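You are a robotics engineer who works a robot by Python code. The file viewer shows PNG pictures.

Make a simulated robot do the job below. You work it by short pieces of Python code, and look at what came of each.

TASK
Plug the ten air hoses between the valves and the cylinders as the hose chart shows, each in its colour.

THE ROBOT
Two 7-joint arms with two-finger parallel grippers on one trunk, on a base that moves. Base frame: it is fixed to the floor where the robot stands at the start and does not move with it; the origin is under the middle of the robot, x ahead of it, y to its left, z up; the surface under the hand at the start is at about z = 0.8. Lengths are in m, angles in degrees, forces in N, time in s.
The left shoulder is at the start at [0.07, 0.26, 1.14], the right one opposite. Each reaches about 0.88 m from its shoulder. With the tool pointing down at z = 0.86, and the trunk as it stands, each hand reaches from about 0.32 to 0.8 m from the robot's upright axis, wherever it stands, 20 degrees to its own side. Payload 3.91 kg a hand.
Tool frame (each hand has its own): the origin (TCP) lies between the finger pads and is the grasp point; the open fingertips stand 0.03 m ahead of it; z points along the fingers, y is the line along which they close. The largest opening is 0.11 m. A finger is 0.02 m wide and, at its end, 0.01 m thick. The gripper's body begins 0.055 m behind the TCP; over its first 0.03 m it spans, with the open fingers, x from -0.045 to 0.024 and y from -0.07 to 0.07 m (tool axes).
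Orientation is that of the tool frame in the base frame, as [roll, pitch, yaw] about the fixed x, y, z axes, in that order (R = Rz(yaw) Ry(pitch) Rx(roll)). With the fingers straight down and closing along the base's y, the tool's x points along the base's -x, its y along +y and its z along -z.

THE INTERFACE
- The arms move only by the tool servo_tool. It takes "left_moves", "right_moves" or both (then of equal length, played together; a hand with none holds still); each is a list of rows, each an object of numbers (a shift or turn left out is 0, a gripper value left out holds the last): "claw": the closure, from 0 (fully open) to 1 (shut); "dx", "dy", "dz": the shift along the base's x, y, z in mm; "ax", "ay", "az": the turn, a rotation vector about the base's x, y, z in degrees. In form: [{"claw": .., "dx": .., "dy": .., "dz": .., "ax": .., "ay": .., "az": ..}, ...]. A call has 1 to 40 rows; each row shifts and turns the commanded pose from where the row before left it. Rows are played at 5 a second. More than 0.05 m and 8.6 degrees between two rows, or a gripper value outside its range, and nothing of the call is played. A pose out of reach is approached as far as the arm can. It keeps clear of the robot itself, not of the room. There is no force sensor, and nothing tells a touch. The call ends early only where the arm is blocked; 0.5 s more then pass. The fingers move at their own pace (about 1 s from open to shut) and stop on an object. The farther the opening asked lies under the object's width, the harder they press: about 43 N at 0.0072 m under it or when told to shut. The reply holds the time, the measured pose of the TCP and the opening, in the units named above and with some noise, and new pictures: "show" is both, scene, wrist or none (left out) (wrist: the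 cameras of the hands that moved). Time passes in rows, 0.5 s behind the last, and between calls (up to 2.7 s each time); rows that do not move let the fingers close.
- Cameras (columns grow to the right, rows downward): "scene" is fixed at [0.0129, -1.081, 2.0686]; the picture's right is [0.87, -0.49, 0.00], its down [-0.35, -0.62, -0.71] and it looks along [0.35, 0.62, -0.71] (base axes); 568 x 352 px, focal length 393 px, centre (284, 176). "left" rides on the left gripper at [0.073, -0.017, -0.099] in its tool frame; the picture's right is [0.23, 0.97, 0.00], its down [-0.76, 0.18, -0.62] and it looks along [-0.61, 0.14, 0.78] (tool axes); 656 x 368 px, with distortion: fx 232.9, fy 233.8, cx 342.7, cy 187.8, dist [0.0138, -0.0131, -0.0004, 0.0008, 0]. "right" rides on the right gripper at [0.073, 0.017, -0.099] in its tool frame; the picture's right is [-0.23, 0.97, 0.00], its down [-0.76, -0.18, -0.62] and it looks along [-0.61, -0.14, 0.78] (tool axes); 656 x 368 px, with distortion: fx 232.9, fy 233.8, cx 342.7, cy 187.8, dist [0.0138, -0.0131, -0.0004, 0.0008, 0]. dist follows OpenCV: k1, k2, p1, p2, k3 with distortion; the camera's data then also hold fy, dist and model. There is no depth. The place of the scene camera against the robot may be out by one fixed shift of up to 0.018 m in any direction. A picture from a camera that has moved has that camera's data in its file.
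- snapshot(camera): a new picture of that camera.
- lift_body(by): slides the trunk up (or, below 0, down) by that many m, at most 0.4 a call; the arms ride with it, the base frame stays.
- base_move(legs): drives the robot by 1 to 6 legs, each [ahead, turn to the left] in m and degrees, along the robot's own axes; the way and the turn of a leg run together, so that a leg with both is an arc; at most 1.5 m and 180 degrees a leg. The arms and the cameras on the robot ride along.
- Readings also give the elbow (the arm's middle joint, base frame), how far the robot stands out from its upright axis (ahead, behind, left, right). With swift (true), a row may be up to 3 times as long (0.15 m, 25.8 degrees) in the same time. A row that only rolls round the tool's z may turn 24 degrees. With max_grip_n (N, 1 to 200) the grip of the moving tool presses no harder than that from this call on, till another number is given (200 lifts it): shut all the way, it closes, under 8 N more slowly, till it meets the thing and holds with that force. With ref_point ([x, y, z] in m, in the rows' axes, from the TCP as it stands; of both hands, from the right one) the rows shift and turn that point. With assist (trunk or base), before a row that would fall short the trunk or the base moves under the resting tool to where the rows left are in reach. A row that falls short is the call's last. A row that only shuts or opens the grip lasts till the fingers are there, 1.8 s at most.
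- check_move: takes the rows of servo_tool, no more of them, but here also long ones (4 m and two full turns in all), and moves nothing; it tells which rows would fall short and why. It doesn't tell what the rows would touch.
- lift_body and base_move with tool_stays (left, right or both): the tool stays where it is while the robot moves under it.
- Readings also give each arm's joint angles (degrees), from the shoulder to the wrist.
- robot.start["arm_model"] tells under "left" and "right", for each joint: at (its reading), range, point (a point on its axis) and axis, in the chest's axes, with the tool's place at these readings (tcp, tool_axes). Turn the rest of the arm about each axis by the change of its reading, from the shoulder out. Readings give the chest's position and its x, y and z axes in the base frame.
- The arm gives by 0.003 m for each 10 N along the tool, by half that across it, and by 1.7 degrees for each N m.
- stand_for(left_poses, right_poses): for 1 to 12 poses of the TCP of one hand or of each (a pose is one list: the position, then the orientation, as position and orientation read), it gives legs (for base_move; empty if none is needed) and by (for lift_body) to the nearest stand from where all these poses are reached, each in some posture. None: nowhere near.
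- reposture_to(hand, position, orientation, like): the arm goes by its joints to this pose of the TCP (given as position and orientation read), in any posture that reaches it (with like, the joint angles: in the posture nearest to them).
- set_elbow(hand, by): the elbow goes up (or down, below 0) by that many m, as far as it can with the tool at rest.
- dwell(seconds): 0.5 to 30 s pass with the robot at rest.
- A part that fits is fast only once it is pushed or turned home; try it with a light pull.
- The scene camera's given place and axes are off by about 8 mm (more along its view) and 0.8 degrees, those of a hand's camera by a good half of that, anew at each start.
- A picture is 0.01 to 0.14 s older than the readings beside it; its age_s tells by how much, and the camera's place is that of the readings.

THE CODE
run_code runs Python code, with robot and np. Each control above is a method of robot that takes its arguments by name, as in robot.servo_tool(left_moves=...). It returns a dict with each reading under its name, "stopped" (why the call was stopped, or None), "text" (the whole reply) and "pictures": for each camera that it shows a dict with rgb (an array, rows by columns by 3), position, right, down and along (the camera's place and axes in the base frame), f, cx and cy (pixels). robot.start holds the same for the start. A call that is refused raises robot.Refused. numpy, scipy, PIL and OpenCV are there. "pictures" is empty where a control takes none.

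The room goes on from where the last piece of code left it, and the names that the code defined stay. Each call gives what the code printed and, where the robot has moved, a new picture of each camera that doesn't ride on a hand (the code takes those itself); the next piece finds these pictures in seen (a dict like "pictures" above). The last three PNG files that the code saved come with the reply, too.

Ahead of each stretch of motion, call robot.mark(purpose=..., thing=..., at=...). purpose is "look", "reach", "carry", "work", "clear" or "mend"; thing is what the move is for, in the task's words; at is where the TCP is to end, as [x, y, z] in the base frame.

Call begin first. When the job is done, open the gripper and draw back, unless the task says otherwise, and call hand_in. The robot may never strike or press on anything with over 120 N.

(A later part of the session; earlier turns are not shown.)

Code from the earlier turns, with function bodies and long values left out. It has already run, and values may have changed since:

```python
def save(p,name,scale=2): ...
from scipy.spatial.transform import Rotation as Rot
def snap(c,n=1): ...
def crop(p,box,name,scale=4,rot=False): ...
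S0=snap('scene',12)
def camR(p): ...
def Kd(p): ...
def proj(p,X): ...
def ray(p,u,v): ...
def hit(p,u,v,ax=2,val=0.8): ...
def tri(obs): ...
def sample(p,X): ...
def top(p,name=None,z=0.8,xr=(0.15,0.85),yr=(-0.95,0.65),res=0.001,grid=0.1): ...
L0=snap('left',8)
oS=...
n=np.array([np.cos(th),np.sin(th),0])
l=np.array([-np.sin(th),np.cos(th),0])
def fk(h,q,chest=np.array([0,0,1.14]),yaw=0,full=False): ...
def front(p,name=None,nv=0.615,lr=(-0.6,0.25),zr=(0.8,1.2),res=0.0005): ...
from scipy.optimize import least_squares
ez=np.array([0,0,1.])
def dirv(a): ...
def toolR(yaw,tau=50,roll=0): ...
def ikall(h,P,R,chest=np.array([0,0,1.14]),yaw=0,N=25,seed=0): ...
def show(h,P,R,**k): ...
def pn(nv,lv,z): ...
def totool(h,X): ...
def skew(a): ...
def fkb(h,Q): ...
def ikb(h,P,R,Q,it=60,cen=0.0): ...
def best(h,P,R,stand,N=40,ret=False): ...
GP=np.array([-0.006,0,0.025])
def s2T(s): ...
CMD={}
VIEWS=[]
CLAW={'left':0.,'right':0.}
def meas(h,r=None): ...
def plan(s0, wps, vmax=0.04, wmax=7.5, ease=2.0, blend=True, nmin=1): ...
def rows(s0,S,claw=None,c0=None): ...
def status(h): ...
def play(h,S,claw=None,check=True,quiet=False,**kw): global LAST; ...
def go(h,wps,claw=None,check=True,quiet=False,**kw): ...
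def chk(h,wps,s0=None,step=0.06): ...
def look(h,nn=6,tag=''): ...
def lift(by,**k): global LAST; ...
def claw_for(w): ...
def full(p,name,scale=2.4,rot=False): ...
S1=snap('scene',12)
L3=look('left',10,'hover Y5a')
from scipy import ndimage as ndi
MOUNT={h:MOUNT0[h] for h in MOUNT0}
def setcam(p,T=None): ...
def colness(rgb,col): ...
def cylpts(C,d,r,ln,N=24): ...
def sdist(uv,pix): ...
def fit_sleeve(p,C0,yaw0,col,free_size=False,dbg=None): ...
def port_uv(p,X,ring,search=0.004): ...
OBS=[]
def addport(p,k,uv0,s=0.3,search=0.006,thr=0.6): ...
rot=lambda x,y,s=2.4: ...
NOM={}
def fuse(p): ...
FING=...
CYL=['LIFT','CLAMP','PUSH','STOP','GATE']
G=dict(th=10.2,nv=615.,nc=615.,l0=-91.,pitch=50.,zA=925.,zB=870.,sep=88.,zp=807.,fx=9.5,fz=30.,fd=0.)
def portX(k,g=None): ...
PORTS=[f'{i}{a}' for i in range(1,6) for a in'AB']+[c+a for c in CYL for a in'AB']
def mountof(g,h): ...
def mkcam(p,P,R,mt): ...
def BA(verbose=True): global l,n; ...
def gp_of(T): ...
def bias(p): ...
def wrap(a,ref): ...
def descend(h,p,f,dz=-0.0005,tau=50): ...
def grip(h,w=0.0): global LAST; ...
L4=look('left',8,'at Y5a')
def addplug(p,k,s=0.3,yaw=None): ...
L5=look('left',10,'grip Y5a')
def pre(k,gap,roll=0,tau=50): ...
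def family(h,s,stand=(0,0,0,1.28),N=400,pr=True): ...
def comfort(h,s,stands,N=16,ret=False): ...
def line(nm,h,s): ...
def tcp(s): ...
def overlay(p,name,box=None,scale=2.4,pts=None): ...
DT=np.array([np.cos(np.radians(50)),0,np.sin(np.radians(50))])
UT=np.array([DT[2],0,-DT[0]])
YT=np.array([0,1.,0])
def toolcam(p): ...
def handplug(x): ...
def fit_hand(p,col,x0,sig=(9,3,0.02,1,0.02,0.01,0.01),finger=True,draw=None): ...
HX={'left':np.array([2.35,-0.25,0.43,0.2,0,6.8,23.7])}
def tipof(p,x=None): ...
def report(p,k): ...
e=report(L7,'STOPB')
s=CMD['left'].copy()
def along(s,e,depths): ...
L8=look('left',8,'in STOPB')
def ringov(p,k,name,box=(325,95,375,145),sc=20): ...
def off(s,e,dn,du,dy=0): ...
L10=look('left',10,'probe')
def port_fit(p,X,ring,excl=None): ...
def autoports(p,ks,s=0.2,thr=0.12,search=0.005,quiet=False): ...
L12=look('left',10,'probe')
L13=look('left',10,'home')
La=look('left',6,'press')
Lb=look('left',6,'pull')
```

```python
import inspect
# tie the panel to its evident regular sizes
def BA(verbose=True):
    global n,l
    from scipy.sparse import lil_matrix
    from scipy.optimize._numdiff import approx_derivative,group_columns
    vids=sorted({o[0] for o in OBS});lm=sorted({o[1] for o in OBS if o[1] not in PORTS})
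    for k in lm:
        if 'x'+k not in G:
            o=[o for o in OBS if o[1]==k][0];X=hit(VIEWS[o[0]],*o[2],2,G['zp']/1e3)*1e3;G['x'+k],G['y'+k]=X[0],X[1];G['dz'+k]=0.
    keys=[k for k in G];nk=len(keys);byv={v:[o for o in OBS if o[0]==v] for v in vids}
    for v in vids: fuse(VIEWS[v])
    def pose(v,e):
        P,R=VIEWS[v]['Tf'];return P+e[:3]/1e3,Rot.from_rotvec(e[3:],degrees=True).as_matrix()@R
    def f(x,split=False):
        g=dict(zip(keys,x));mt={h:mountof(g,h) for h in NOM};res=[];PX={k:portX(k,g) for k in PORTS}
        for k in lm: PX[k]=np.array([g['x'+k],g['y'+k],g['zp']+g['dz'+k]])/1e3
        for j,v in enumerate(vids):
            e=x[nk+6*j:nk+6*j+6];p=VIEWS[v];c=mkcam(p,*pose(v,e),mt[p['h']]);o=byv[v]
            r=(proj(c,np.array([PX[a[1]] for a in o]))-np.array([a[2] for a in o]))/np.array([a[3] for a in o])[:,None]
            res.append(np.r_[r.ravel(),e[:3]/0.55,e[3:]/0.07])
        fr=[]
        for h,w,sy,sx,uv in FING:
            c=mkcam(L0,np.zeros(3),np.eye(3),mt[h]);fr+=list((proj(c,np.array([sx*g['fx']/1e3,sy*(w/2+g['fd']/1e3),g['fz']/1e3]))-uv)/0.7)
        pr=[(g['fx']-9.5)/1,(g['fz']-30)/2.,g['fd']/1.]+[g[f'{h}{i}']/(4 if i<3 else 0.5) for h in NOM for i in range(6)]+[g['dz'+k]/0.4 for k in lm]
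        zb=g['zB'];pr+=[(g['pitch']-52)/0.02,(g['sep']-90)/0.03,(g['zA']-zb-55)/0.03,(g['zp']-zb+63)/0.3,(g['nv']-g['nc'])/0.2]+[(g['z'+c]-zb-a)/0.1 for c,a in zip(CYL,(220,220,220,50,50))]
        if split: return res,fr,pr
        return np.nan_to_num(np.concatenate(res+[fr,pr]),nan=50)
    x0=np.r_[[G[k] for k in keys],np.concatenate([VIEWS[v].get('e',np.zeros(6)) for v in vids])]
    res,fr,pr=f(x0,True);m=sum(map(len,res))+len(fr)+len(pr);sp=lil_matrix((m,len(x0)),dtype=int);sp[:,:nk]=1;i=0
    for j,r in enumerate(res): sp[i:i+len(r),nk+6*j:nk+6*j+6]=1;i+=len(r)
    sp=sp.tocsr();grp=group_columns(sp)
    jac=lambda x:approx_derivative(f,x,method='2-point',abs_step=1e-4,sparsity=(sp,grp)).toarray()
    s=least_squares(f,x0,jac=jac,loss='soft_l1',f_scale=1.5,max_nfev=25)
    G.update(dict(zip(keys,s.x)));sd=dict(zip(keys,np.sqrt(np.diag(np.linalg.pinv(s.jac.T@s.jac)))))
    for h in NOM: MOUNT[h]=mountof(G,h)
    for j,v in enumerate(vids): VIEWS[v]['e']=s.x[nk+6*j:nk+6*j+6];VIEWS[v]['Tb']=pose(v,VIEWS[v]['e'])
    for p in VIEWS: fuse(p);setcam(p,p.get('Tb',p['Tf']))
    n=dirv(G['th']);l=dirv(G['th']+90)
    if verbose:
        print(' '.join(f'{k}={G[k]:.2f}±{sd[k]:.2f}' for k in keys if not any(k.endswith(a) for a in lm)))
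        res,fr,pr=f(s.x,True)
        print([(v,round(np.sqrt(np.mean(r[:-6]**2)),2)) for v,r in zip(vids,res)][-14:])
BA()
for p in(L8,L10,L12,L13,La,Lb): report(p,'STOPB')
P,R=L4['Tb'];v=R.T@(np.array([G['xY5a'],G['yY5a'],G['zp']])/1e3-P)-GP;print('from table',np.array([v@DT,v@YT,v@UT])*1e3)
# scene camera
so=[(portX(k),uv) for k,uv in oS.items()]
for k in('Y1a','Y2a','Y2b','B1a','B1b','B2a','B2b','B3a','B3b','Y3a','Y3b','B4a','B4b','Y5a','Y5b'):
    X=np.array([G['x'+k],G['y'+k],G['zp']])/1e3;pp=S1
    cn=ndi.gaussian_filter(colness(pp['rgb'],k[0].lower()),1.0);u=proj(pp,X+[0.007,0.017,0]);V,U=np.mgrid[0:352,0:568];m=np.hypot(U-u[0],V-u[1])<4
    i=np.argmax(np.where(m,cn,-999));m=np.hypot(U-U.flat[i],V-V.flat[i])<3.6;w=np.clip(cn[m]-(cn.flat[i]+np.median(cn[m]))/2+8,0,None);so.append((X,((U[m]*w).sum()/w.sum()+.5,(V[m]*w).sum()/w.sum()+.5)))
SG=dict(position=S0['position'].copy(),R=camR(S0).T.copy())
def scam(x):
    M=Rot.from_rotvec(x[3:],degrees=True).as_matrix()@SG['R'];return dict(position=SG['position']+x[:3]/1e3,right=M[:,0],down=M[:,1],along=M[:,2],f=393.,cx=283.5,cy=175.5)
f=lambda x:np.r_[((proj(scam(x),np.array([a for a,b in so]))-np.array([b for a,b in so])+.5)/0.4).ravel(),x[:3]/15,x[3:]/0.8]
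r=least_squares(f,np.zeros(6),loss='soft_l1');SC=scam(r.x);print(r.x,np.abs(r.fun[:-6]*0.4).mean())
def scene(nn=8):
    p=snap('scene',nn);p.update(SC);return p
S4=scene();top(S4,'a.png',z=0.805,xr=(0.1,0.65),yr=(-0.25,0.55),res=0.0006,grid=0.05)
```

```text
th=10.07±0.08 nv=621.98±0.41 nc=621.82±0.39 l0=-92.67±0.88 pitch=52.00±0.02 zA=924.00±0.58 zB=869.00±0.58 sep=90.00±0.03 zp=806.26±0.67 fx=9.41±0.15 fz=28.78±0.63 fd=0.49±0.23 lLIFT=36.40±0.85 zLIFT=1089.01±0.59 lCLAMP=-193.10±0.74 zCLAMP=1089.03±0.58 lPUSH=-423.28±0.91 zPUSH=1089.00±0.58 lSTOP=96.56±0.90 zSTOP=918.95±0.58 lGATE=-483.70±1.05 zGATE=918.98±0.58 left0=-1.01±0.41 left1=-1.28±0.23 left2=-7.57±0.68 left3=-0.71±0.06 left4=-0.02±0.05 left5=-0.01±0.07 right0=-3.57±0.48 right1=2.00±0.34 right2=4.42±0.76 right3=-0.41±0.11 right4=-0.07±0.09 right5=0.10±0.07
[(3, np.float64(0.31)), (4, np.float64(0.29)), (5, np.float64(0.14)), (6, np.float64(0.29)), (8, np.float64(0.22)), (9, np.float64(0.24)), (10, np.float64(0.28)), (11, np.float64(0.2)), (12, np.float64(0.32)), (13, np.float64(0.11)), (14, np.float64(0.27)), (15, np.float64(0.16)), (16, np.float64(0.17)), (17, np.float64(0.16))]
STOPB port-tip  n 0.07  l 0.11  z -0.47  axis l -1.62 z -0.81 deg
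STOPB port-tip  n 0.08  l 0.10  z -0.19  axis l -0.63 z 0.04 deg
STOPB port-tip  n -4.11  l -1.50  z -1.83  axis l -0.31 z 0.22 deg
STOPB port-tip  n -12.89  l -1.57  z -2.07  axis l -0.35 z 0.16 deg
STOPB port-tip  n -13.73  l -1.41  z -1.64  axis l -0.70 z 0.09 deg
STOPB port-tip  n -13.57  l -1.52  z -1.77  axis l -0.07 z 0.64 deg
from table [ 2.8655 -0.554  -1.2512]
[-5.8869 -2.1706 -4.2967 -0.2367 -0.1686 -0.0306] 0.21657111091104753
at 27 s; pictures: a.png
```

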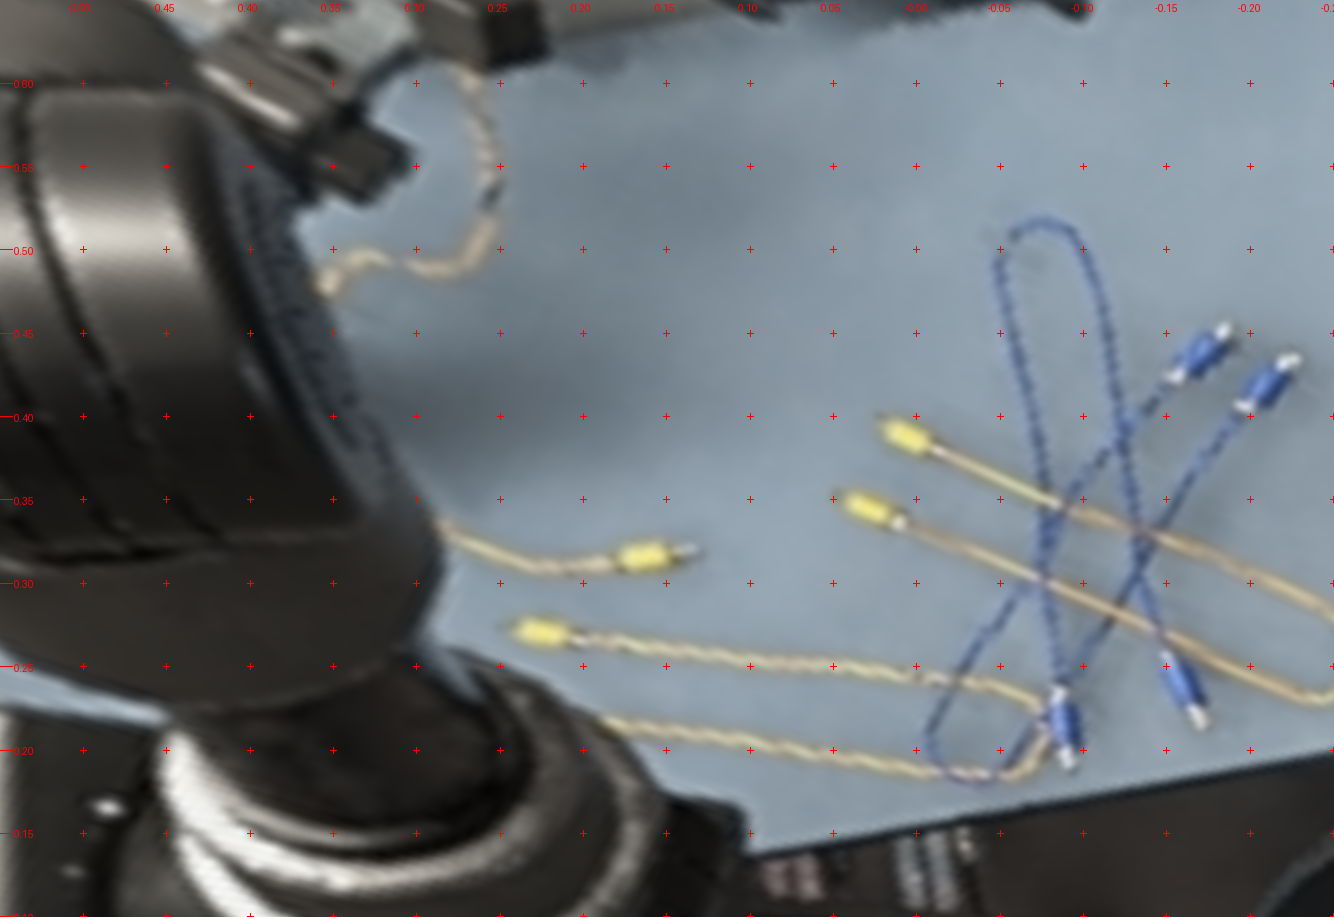

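```python
OPEN=0.034
def release_rows(h,neutral):
    S=np.array([neutral,neutral,neutral]);return S,[CLAW[h],claw_for(OPEN),claw_for(OPEN)]
def back(s,dist):
    R=s2T(s)[1];a=np.array(s,float);a[:3]-=R[:,2]*dist;return a
def hover(x,y,yaw,hh=0.075): return [*(np.array([x,y,G['zp']/1e3+hh])-dirv(yaw)*0.016),yaw,50,0]
def leave(h,neutral,wps,thing,nxt,dist=0.07,vmax=0.04):
    S2_=plan(neutral,[back(neutral,dist)]+wps,vmax=vmax)
    S,c=release_rows(h,neutral)
    rw=rows(CMD[h],np.r_[S,S2_])
    t=robot.check_move(**{h+'_moves':rw})['text'] if len(rw)<=40 else chk(h,[back(neutral,dist)]+wps)
    if 'every row is in reach' not in t: print('NOT PLAYED',t);return False
    robot.mark(purpose='clear',thing=thing,at=tcp(back(neutral,dist)))
    play(h,S,c,check=False,quiet=True)
    robot.mark(purpose=nxt[0],thing=nxt[1],at=tcp(nxt[2]) if len(nxt)>2 else tcp(wps[-1] if wps else back(neutral,dist)))
    return play(h,S2_,check=False)
neutral=off(s,e,13.7,1.2)
hv=hover(0.317,0.163,-83)
print(chk('left',[back(neutral,0.07),hv,hover(0.317,0.163,-83,0),hover(0.34,0.13,-70,0.09),pre('3B',0.03,-40),pre('3B',-0.02,-40)],step=0.04))
leave('left',neutral,[hv],'yellow plug in STOP B',('reach','yellow hose, second plug',hover(0.317,0.163,-83,0)))
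def lk(h,nn=8,tag=''):
    p=look(h,nn,tag);fuse(p);setcam(p,p['Tf']);return p
V1=lk('left');full(V1,'a.png')
f=fit_sleeve(V1,[0.317,0.163,G['zp']/1e3],-83,'y');print(f)
```

```text
every row is in reach
left t 31.6 err mm [ 1.4  1.  -0.1] deg [-0.09 -0.08  0.18] open 0.0343 q [  71   64 -124  130   -8   -6 -134] elb [0.24 0.59 1.2 ] chest [0.0004, 0.0003, 1.2777] stop None
{'C': array([0.3167, 0.1607, 0.8063]), 'yaw': np.float64(-81.23469793902024), 'r': np.float64(0.006953730983418337), 'ln': np.float64(0.02356112698835921), 'uv': array([334.9729, 160.9203]), 'rms': np.float64(0.0825550417264382)}
at 32 s; pictures: scene, a.png
```

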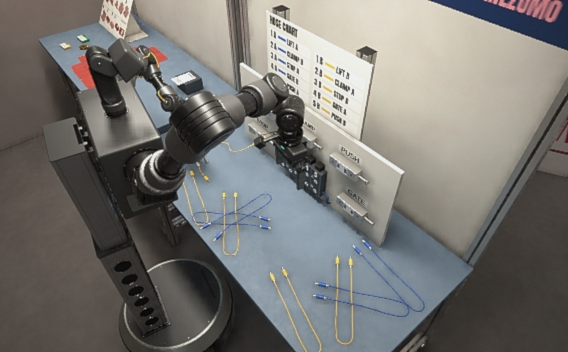

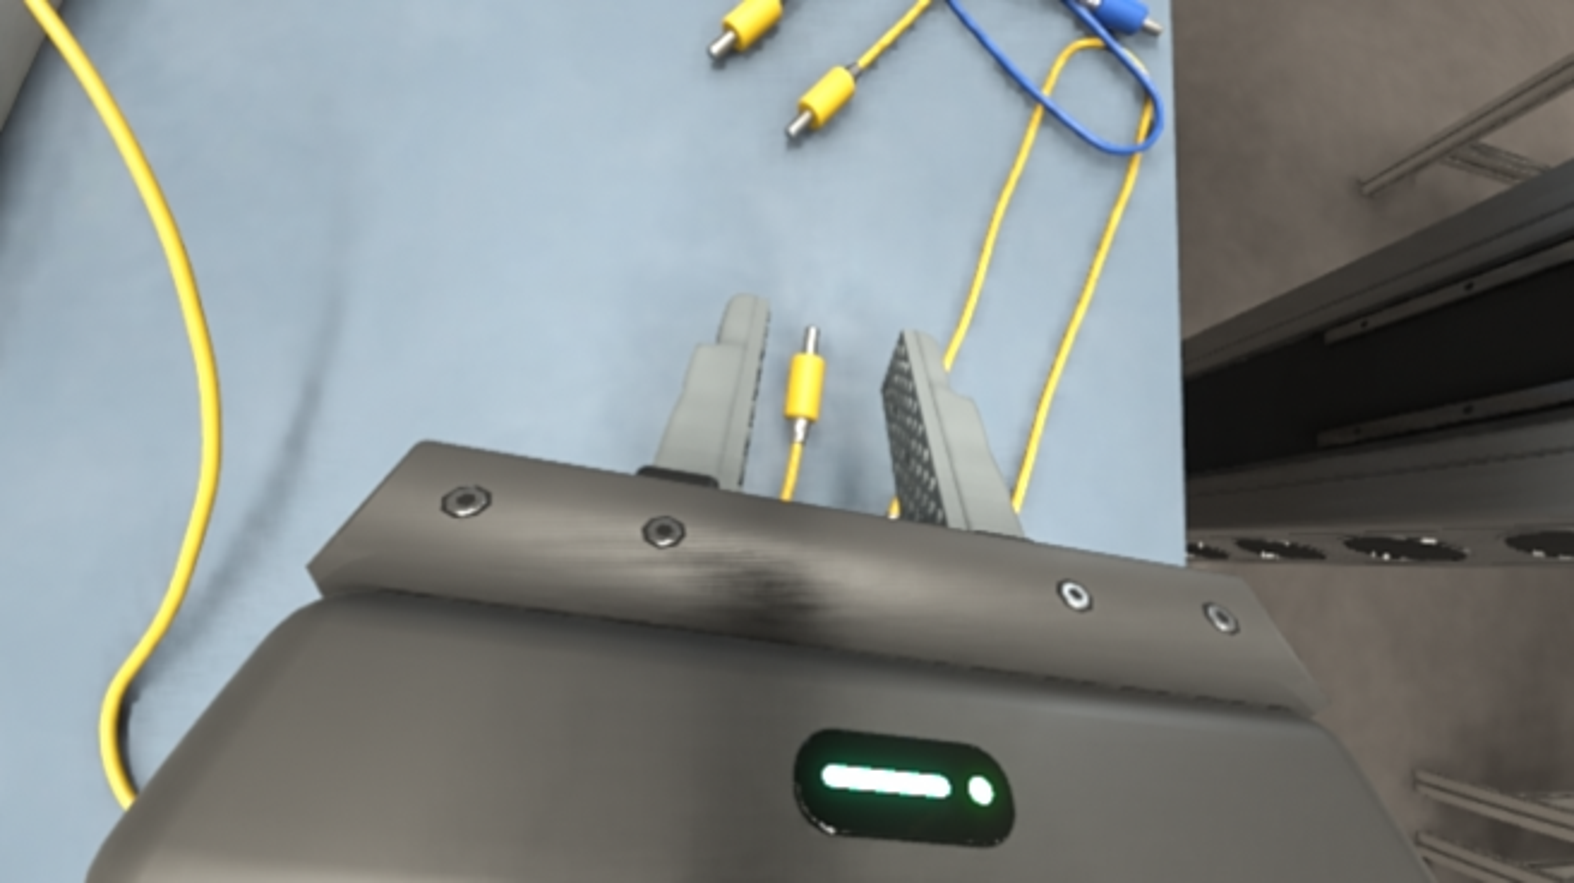

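```python
BACK=0.005
def pick(h,p,f,dz=-0.003):
    yaw=wrap(f['yaw'],CMD[h][3]);b=bias(p);b[2]=np.clip(b[2],-0.0015,0.0005);tg=f['C']-dirv(yaw)*BACK+ez*dz-b*[0.6,0.6,0.6]
    S=plan(CMD[h],[[*(tg+ez*0.028),yaw,50,0],[*(tg+ez*0.003),yaw,50,0]],vmax=0.022);S=np.r_[S,[[*tg,yaw,50,0]]]
    if not play(h,S): return None
    a=lk(h,6,'down');grip(h);b=lk(h,8,'grip')
    col=f['col'];P,R=b['Tf'];v=R.T@(f['C']-P)-GP;x0=np.array([v@DT,v@YT,v@UT])*1e3;print('from readings',x0.round(2))
    print('open',fit_hand(a,col,[x0[0],x0[1],CH[h],0,0,7,24],sig=(9,3,0.02,2,0.02,1,2),finger=False))
    print('shut',fit_hand(b,col,[x0[0],0,CH[h],0,0,7,24],sig=(9,3,0.02,2,0.02,1,2),draw='a.png'))
    return a,b
CH={'left':2.0,'right':2.0}
f['col']='y'
Va,Vb=pick('left',V1,f)
crop(Va,(300,90,390,195),'b.png',10)
```

```text
left t 33.3 err mm [ 2.4 -0.4  3. ] deg [-0.3  -0.05 -0.17] open 0.034 q [  60   56 -124  120    1   -6 -140] elb [0.26 0.56 1.15] chest [0.0002, 0.0002, 1.2782] stop None
left t 34.1 err mm [0.6 0.6 3.7] deg [-0.57 -0.22 -0.01] open 0.0125 q [  60   56 -124  120    2   -6 -140] elb [0.26 0.56 1.15] chest [-0.0, 0.0003, 1.2781] stop None
from readings [ 5.33 -0.02 -0.47]
open (array([ 3.5773,  0.494 ,  2.    ,  0.0044, -0.0003,  6.675 , 23.6103]), np.float64(0.058356533369831))
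shut (array([ 4.6127, -0.2516,  2.    ,  0.1589, -0.0001,  6.8604, 23.1667]), np.float64(0.06150529926854528))
at 34 s; pictures: scene, a.png, b.png
```

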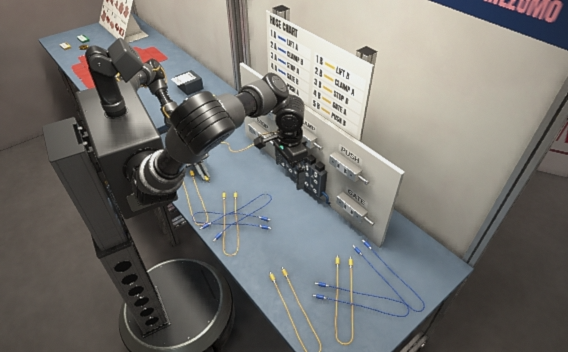

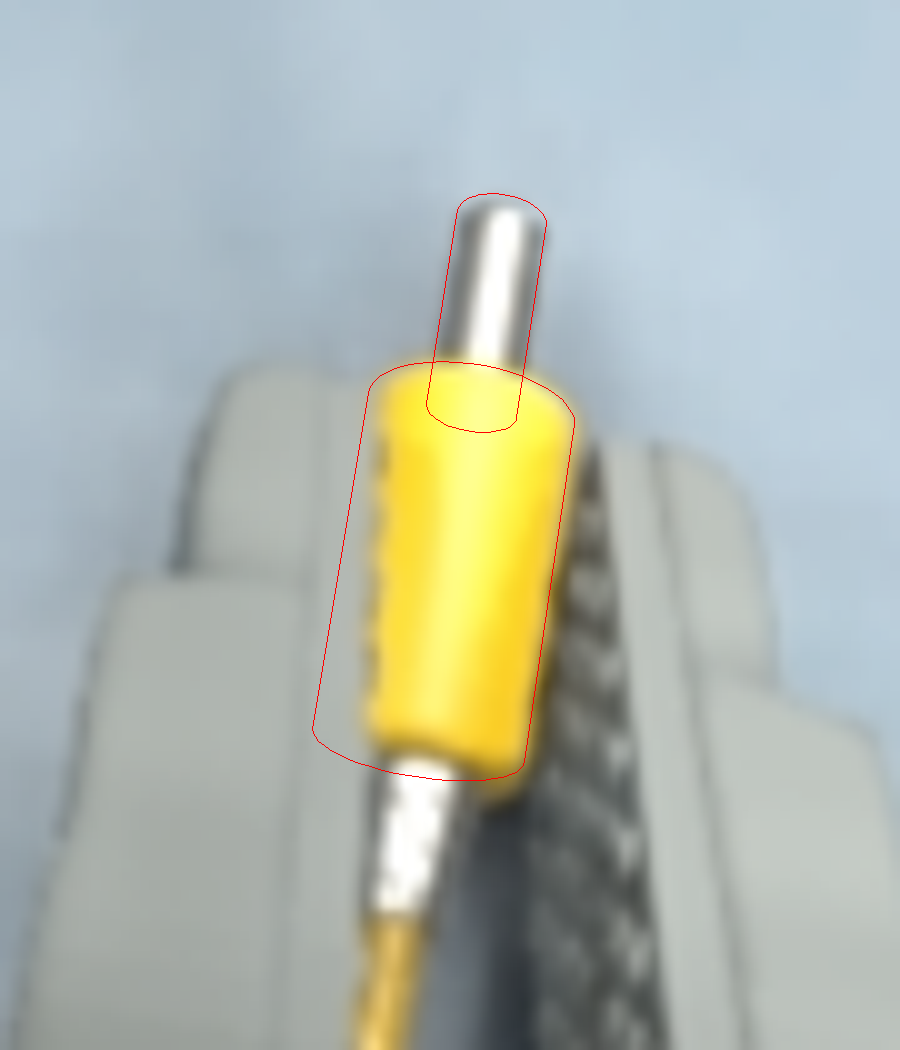

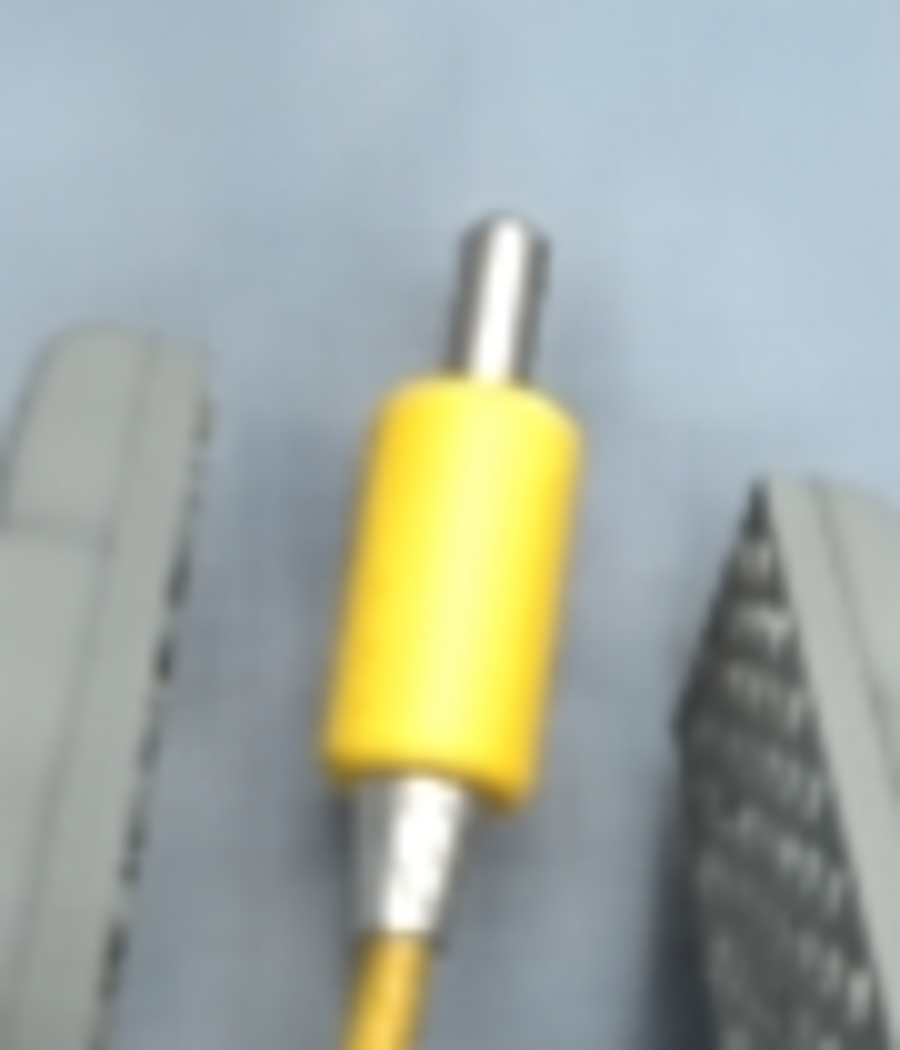

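```python
PIN=0.0135
DONE={'STOPB'}
def sethand(h,p,col,c,pitch=0.,a0=4.5,draw=None):
    x,q=fit_hand(p,col,[a0,-0.2,c,0,pitch,6.95,23.9],sig=(9,1,0.02,0.7,0.02,0.05,0.3),draw=draw);HX[h]=x;print('hand',x.round(2),round(q,3));return x
def pnp(p,quiet=False):
    o=[a for a in OBS if a[0]==p['id']];X=np.array([portX(a[1]) for a in o]);uv=np.array([a[2] for a in o]);sg=np.array([a[3] for a in o])[:,None];P,R=p['Tf']
    pose=lambda e:(P+e[:3]/1e3,Rot.from_rotvec(e[3:],degrees=True).as_matrix()@R)
    f=lambda e:np.r_[((proj(mkcam(p,*pose(e),MOUNT[p['h']]),X)-uv)/sg).ravel(),e[:3]/0.6,e[3:]/0.08]
    s_=least_squares(f,np.zeros(6),loss='soft_l1',f_scale=1.5);p['e']=s_.x;p['Tb']=pose(s_.x);setcam(p,p['Tb'])
    cov=np.linalg.inv(s_.jac.T@s_.jac);tp=(GP+DT*0.03);A=np.c_[np.eye(3),-skew(R@tp*1e3)*np.pi/180];u=R@UT
    if not quiet: print('pnp e',s_.x.round(2),'rms',np.sqrt(np.mean(s_.fun[:-6]**2)).round(2),'sd_u',np.sqrt(u@A@cov@A.T@u).round(2))
def visible(p,k):
    c=toolcam(p);u=proj(p,portX(k))
    if not np.isfinite(u).all(): return False
    w=p['open']/2
    for sg in(-1,1):
        fin=proj(c,np.array([[a,sg*b,z] for a in(-0.011,0.011) for b,z in((w,0.031),(w+0.011,0.031),(w,-0.055),(w+0.024,-0.055))]))
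        if sdist(fin,u[None])[0]<4: return False
    body=proj(c,np.array([[a,b,z] for a in(-0.045,0.026) for b in(-0.07,0.07) for z in(-0.054,-0.09)]));body=body[np.isfinite(body).all(1)]
    return sdist(body,u[None])[0]>3
def measure(p,k=None,skip=()):
    ks=[a for a in PORTS if a not in DONE and a not in skip and visible(p,a)]
    ks=[a for a in ks if np.linalg.norm(portX(a)-p['position'])<0.36 and (portX(a)-p['position'])@n/np.linalg.norm(portX(a)-p['position'])>0.16]
    autoports(p,ks,0.12,thr=0.11)
    if any(o[0]==p['id'] for o in OBS): pnp(p)
def err(p,k):
    t,d=tipof(p);e=(portX(k)-t);R=p.get('Tb',p['Tf'])[1];print(k,'port-tip n %.2f u %.2f y %.2f | axis l %.2f z %.2f'%(e@n*1e3,e@R@UT*1e3-(e@n*1e3)*(n@R@UT),e@R@YT*1e3-(e@n*1e3)*(n@R@YT),np.degrees(d@l),np.degrees(d[2])));return e
def prek(h,k,gap,roll):
    s=np.array([0,0,0,G['th'],50,roll],float);R=s2T(s)[1];C,d=handplug(HX[h]);s[:3]=portX(k)-n*gap-R@(C+d*(0.012+PIN)-GP);return s
def carry(h,k,roll,wps=(),thing='',gap=0.009,col='y'):
    robot.mark(purpose='carry',thing=thing or f'hose plug to {k}',at=tcp(prek(h,k,0,roll)))
    S=plan(CMD[h],list(wps)+[prek(h,k,0.075,roll),prek(h,k,gap+0.012,roll)],vmax=0.035)
    S=np.r_[S,[prek(h,k,gap+0.006,roll),prek(h,k,gap+0.002,roll),prek(h,k,gap,roll)]]
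    if not play(h,S): return None
    p=lk(h,10,'pre '+k);measure(p);x=HX[h];sethand(h,p,col,x[2],x[4],x[0]);err(p,k)
    overlay(p,'a.png');bx=(325,85,375,145) if h=='left' else (312,85,362,145);ringov(p,k,'b.png',bx,14)
    return p
sethand('left',Vb,'y',-0.2,-0.5)
c=CMD['left'].copy()
V2=carry('left','3B',-40,[c+[0.005,-0.012,0.10,5,0,0]],'yellow hose plug to valve 3 B')
```

```text
hand [ 5.31  0.03 -0.2   0.24 -0.5   6.95 23.82] 0.062
left t 38.6 err mm [ 1.6 -1.1  0.1] deg [-0.02  0.18 -0.14] open 0.0125 q [ 48   5 -92  83  22 -60 -72] elb [0.35 0.26 1.03] chest [0.0005, -0.0003, 1.2802] stop None
21 ['2B[0.4 0.3]q0.08r3.64', '3A[0.6 0.3]q0.06r3.67', '3B[0.3 0.3]q0.09r3.63', '4A[0.6 0.4]q0.08r3.61', '4B[0.4 0.4]q0.05r3.54', '5A[0.5 0.4]q0.08r3.49', '5B[0.4 0.4]q0.07r3.46']
pnp e [ 0.3   0.06 -0.36  0.02  0.    0.04] rms 0.23 sd_u 0.14
hand [ 5.34  0.18 -0.2   0.53 -0.5   6.94 23.84] 0.062
3B port-tip n 7.90 u 0.36 y -0.04 | axis l -0.83 z -0.25
at 39 s; pictures: scene, a.png, b.png
```

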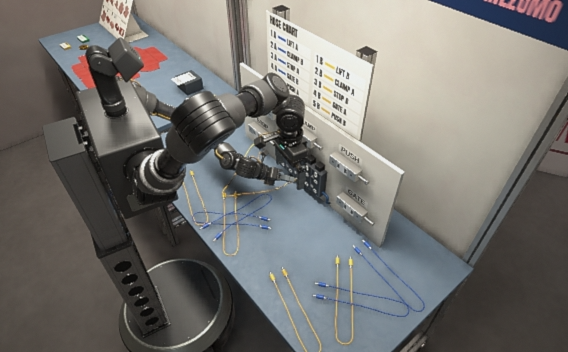

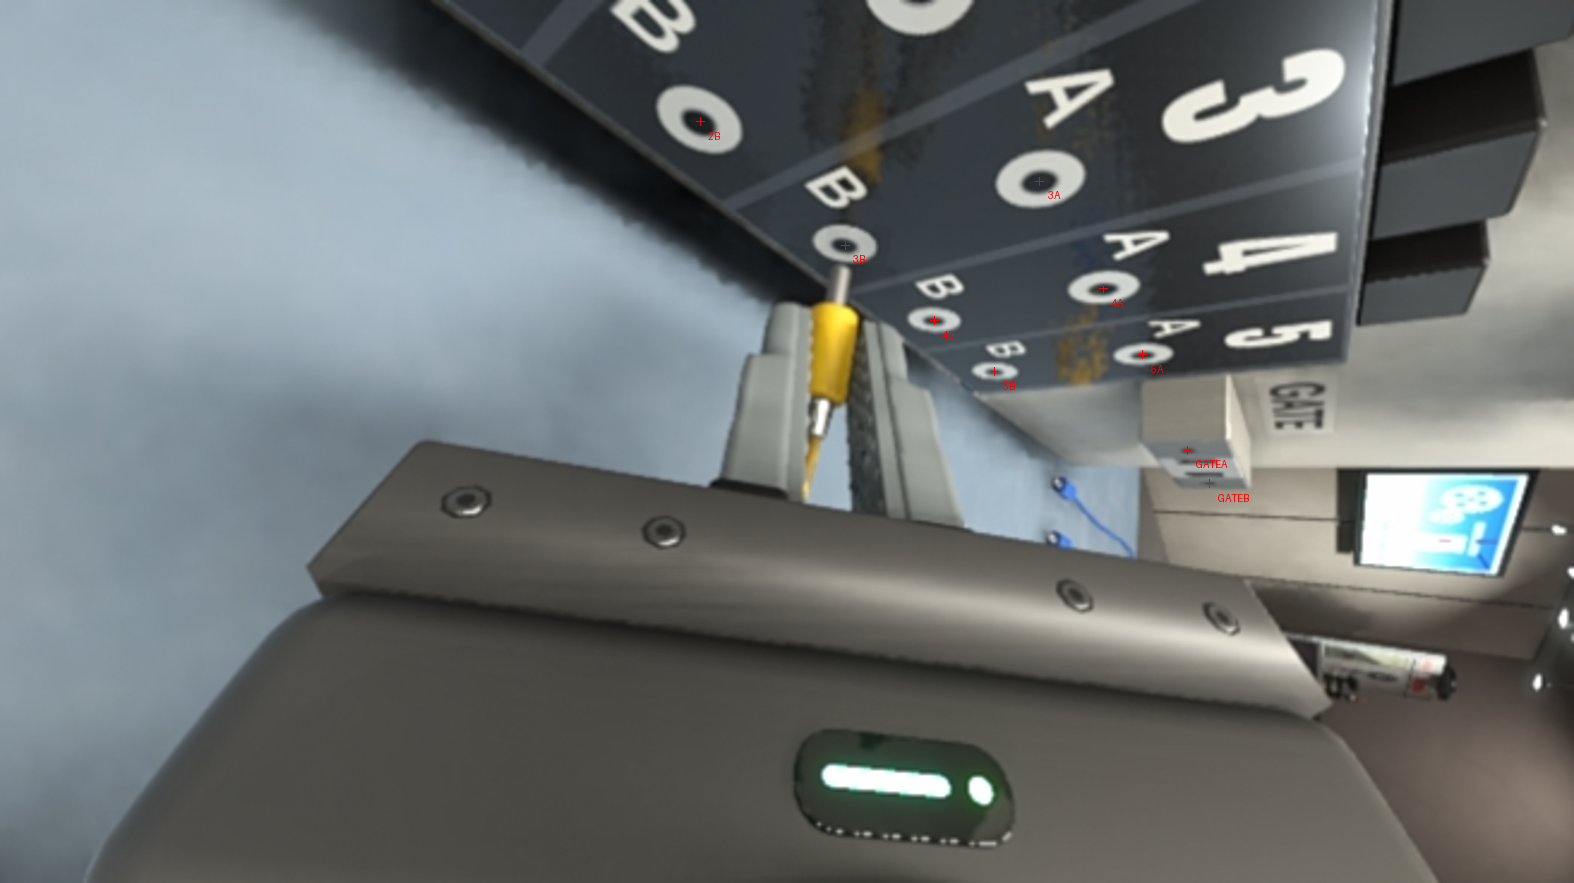

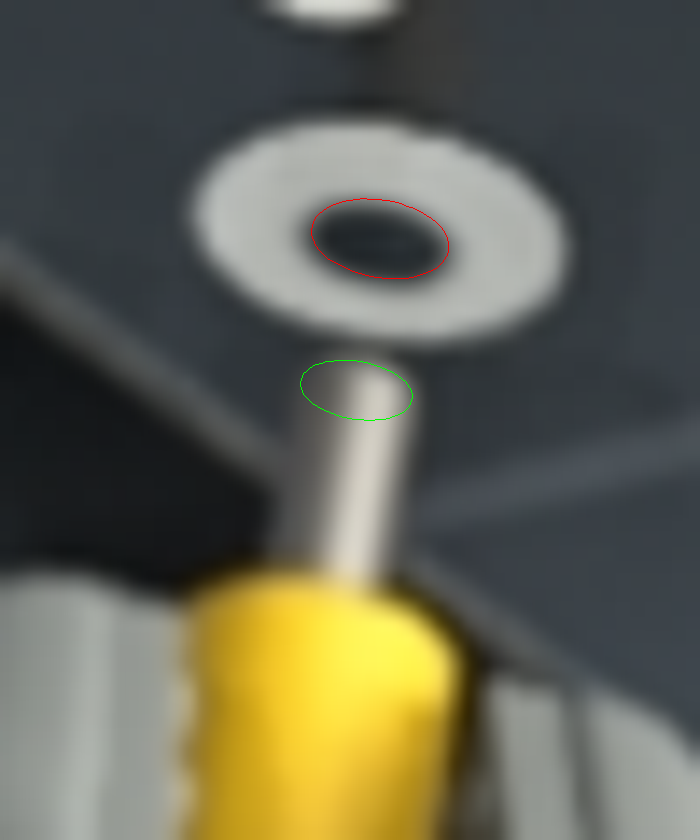

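```python
CUR={}
def probe(h,p,k,du=0.,dy=0.):
    e=err(p,k);s=CMD[h].copy();CUR.update(s=s,e=e,k=k,du=du,dy=dy,h=h);g=e@n*1e3
    robot.mark(purpose='work',thing=f'press hose plug into {k}',at=tcp(off(s,e,14,du,dy)))
    ds=[d for d in(-9,-6,-3.5,-1.5) if d>-g+1.5]+[0,1.5,3,4.5]
    play(h,[off(s,e,d,du,dy) for d in ds],check=False)
    q=lk(h,8,'probe '+k);measure(q,skip=[k]);e2=err(q,k)
    bx=(325,85,375,145) if h=='left' else (312,85,362,145);ringov(q,k,'b.png',bx,14)
    return -e2@n*1e3,q
def seat(press=22.5,pull=9.5):
    s,e,k,du,dy,h=[CUR[a] for a in('s','e','k','du','dy','h')]
    play(h,[off(s,e,d,du,dy) for d in(8,12,16,19.5,press,press)],check=False,quiet=True)
    a=lk(h,5,'press '+k);measure(a,skip=[k]);d1=-err(a,k)@n*1e3
    play(h,[off(s,e,d,du,dy) for d in(17,12.5,pull,pull)],check=False)
    b=lk(h,5,'pull '+k);measure(b,skip=[k]);d2=-err(b,k)@n*1e3
    CUR['neutral']=off(s,e,d2,du,dy);bx=(305,80,395,190) if h=='left' else (290,80,380,190);overlay(b,'c.png',bx,7)
    ok=d1>12.8 and d2>d1-0.7
    if ok: DONE.add(k)
    print('depth pressed %.2f pulled %.2f'%(d1,d2),'HOLDS' if ok else 'NOT HOME');return ok
d,q=probe('left',V2,'3B');print(d)
if d>3: seat()
```

```text
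3B port-tip n 7.90 u 0.36 y -0.04 | axis l -0.83 z -0.25
left t 40.4 err mm [-0.9 -0.5 -0.6] deg [0.15 0.36 0.03] open 0.0125 q [ 48   5 -90  82  20 -59 -72] elb [0.35 0.26 1.03] chest [-0.0, -0.0003, 1.2802] stop None
22 ['2A[-2.3  1.3]q0.06r3.77', '2B[-1.9  0.8]q0.08r3.66', '3A[-1.6  0.8]q0.07r3.68', '4A[-1.3  0.6]q0.08r3.61', '4B rej0.12', '5A[-1.2  0.5]q0.09r3.53', '5B[-1.   0.4]q0.07r3.50']
pnp e [ 0.68 -0.38  0.64 -0.05 -0.01 -0.02] rms 0.27 sd_u 0.14
3B port-tip n -3.14 u -0.53 y 0.13 | axis l -0.73 z -0.34
3.141313074176519
23 ['1B[-0.9  0.4]q0.08r3.82', '2A[-1.5  0. ]q0.07r3.73', '2B[-0.8 -0. ]q0.10r3.60', '3A[-1.  -0.1]q0.08r3.61', '4A[-0.9 -0.1]q0.09r3.62', '5A[-1.  -0.1]q0.10r3.38', '5B[-0.5 -0.1]q0.08r3.56', 'GATEA rej0.12']
pnp e [-0.05 -0.16  0.51  0.01 -0.03 -0.01] rms 0.4 sd_u 0.07
3B port-tip n -13.10 u -0.02 y -0.19 | axis l -1.09 z -0.65
left t 43.3 err mm [ 5.6  0.2 -0.9] deg [ 0.02 -0.08  0.24] open 0.0124 q [ 49   5 -90  80  20 -58 -71] elb [0.36 0.26 1.03] chest [0.0013, -0.0004, 1.2801] stop None
24 ['2A[-1.5 -1.6]q0.07r3.68', '2B[-0.5 -1.5]q0.09r3.57', '3A[-1.3 -1.5]q0.08r3.56', '4A[-1.2 -1.4]q0.09r3.57', '5A[-1.2 -1.2]q0.10r3.42', '5B[-0.7 -1.1]q0.08r3.43', 'GATEA rej0.15']
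pnp e [-1.02 -0.22  0.76 -0.02 -0.   -0.03] rms 0.29 sd_u 0.15
3B port-tip n -13.07 u -0.14 y -0.16 | axis l -0.48 z 0.04
depth pressed 13.10 pulled 13.07 HOLDS
at 43 s; pictures: scene, b.png, c.png
```

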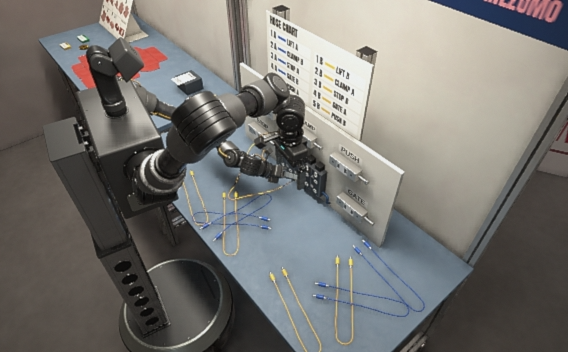

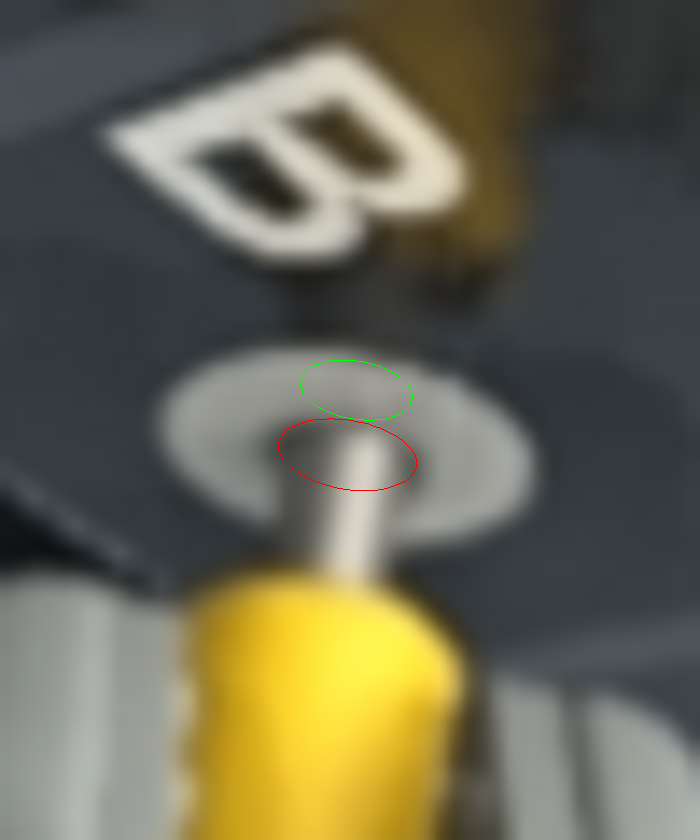

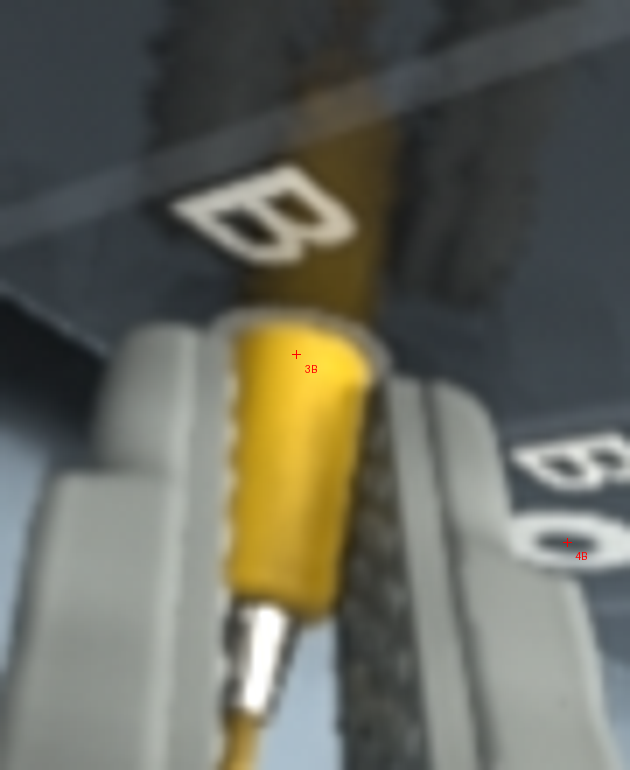

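```python
S5=scene();crop(S5,(170,110,330,270),'a.png',7)
crop(L3,(470,0,656,200),'b.png',6)
top(L3,'c.png',z=0.804,xr=(0.15,0.5),yr=(-0.3,0.1),res=0.0004,grid=0.05)
```

```text
at 43 s; pictures: a.png, b.png, c.png
```

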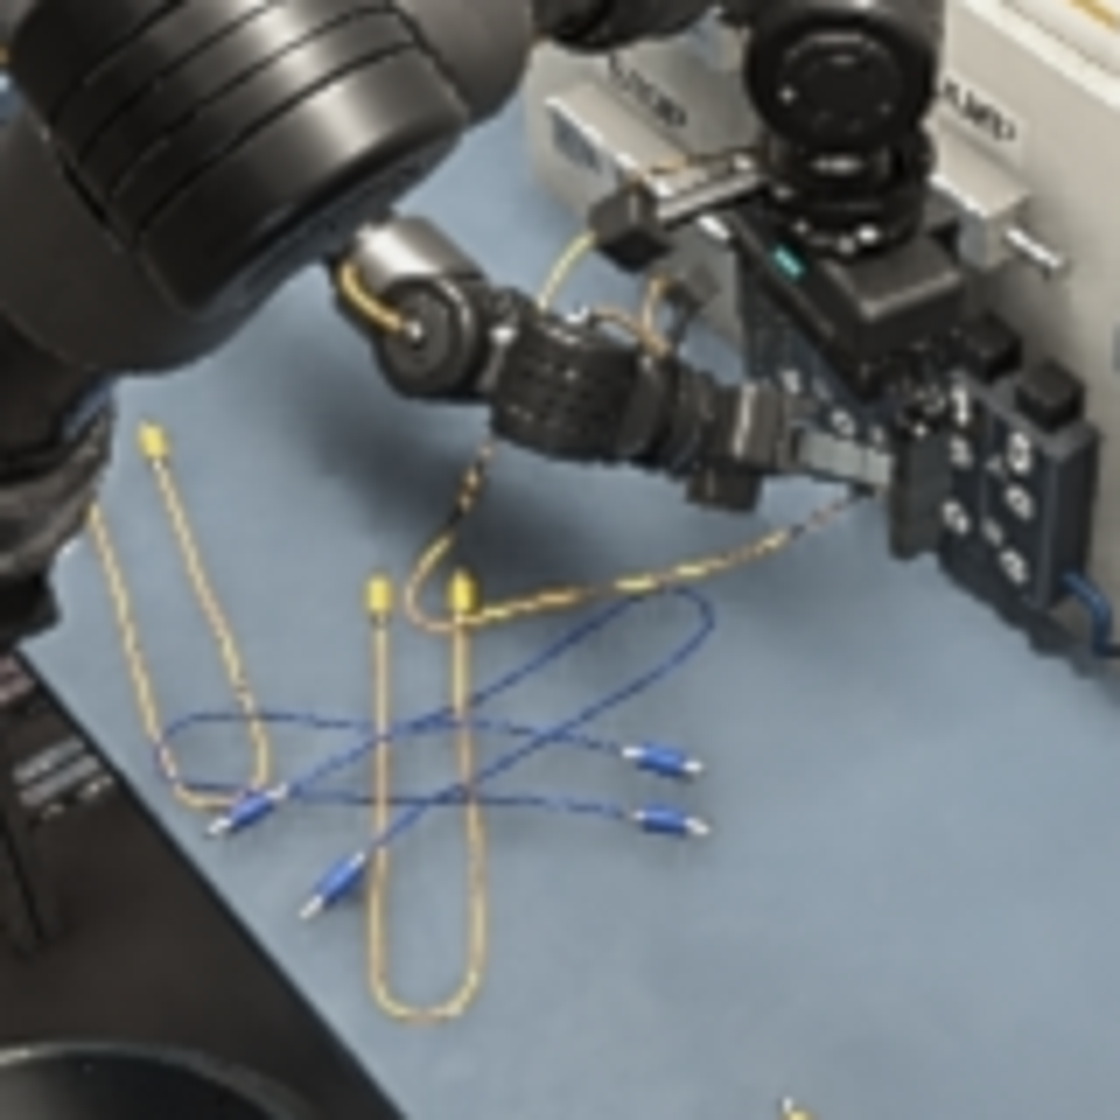

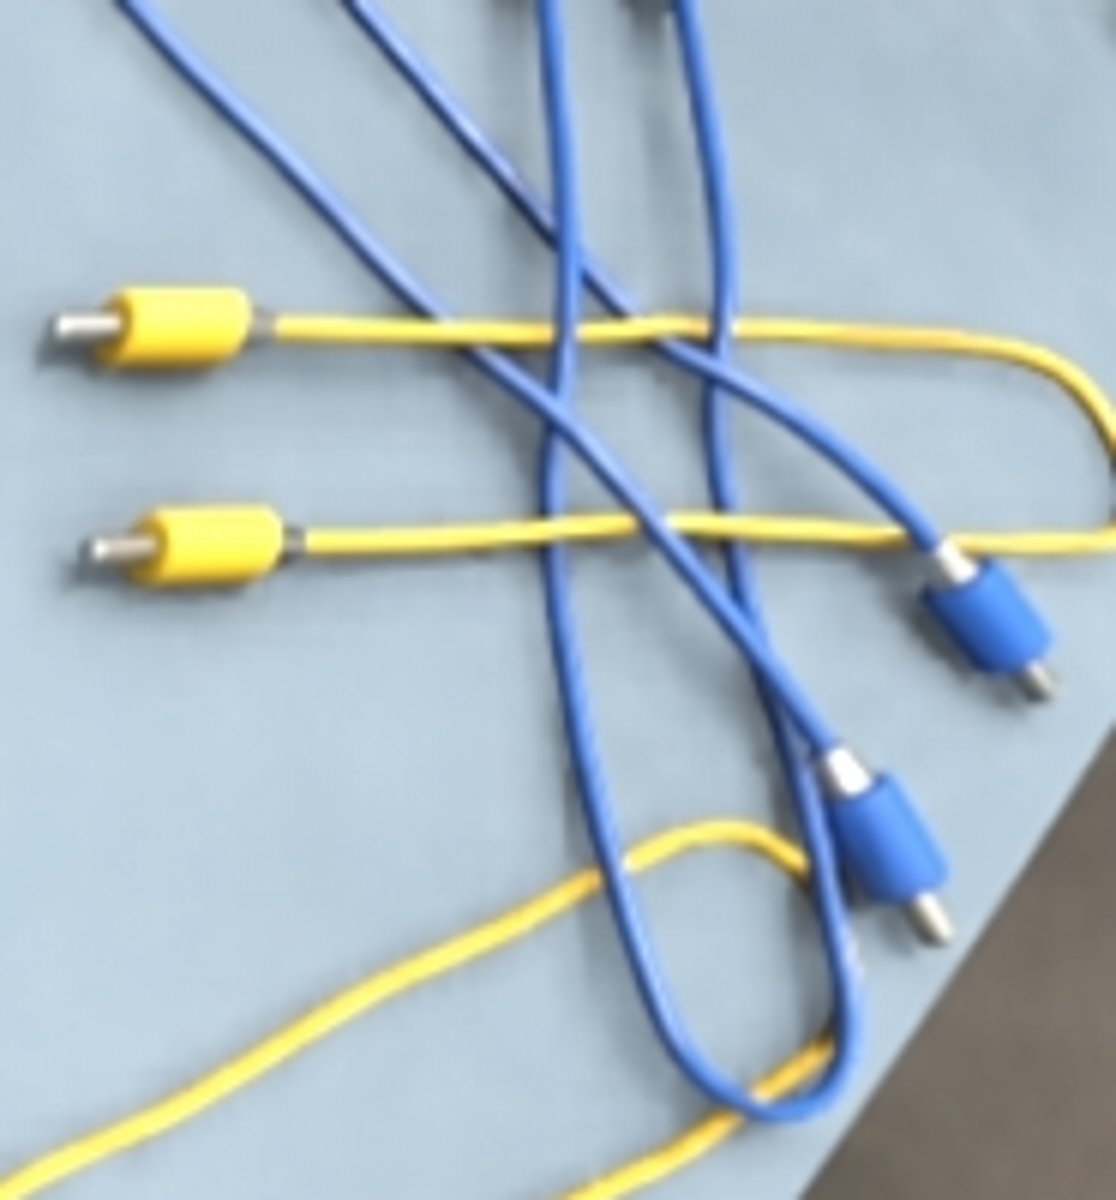

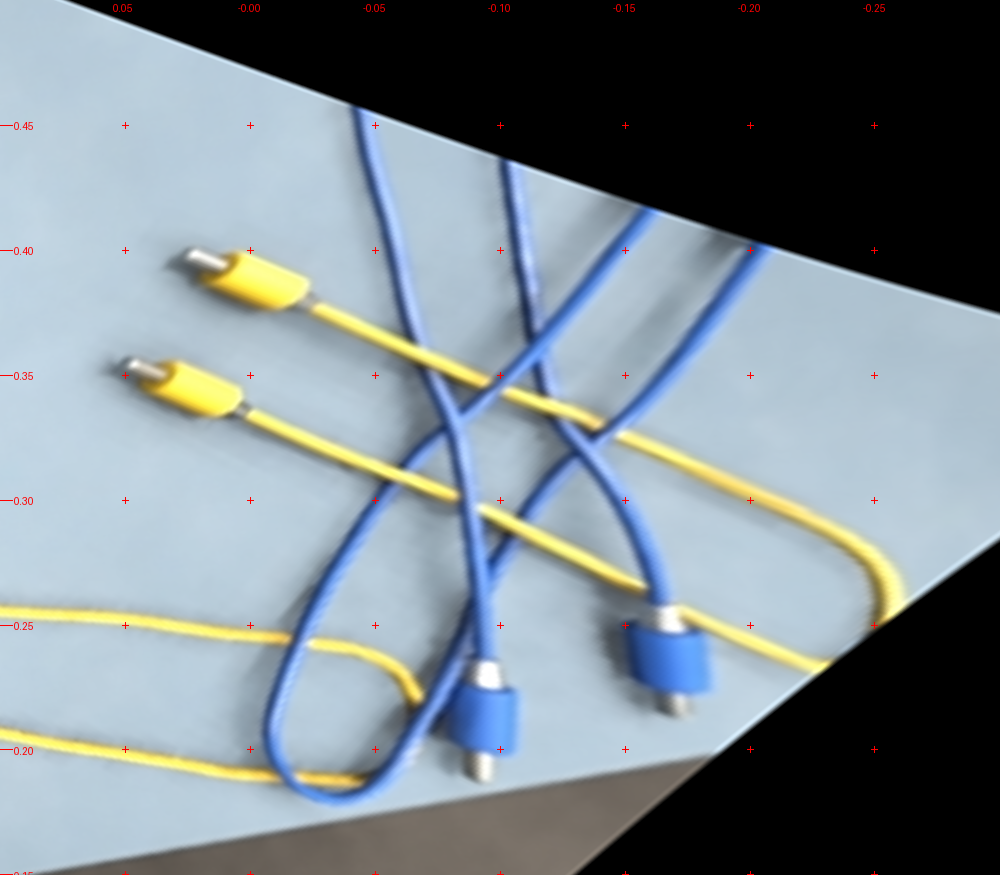

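```python
def PX(k): return G['x'+k]/1e3,G['y'+k]/1e3
hv=hover(*PX('B3b'),-42);nt=CUR['neutral']
print(chk('left',[back(nt,0.08),hv,hover(*PX('B3b'),-42,0),hover(*PX('B3b'),-40,0.09),pre('3A',0.06,-40),pre('3A',-0.02,-40),pre('3A',0.06,-40),hover(*PX('B3a'),-46),hover(*PX('B3a'),-46,0)],step=0.04))
leave('left',nt,[hv],'yellow plug in 3 B',('reach','blue hose for 3 A - STOP A',hover(*PX('B3b'),-42,0)),dist=0.08)
V=lk('left');full(V,'b.png')
f=fit_sleeve(V,[*PX('B3b'),G['zp']/1e3],-42,'b');f['col']='b';print(f,PX('B3b'))
```

```text
every row is in reach
left t 47.1 err mm [ 0.2 -1.  -1.2] deg [-0.13 -0.15  0.1 ] open 0.0346 q [  49   -3  -96  101  -11  -72 -100] elb [0.35 0.21 1.03] chest [-0.0002, -0.0013, 1.2801] stop None
{'C': array([ 0.4192, -0.2097,  0.8063]), 'yaw': np.float64(-39.65778016049058), 'r': np.float64(0.006569502660648341), 'ln': np.float64(0.02195510539456845), 'uv': array([332.6588, 163.1553]), 'rms': np.float64(0.06826494205592319), 'col': 'b'} (np.float64(0.4197068143491022), np.float64(-0.2088538368734364))
at 47 s; pictures: scene, b.png
```

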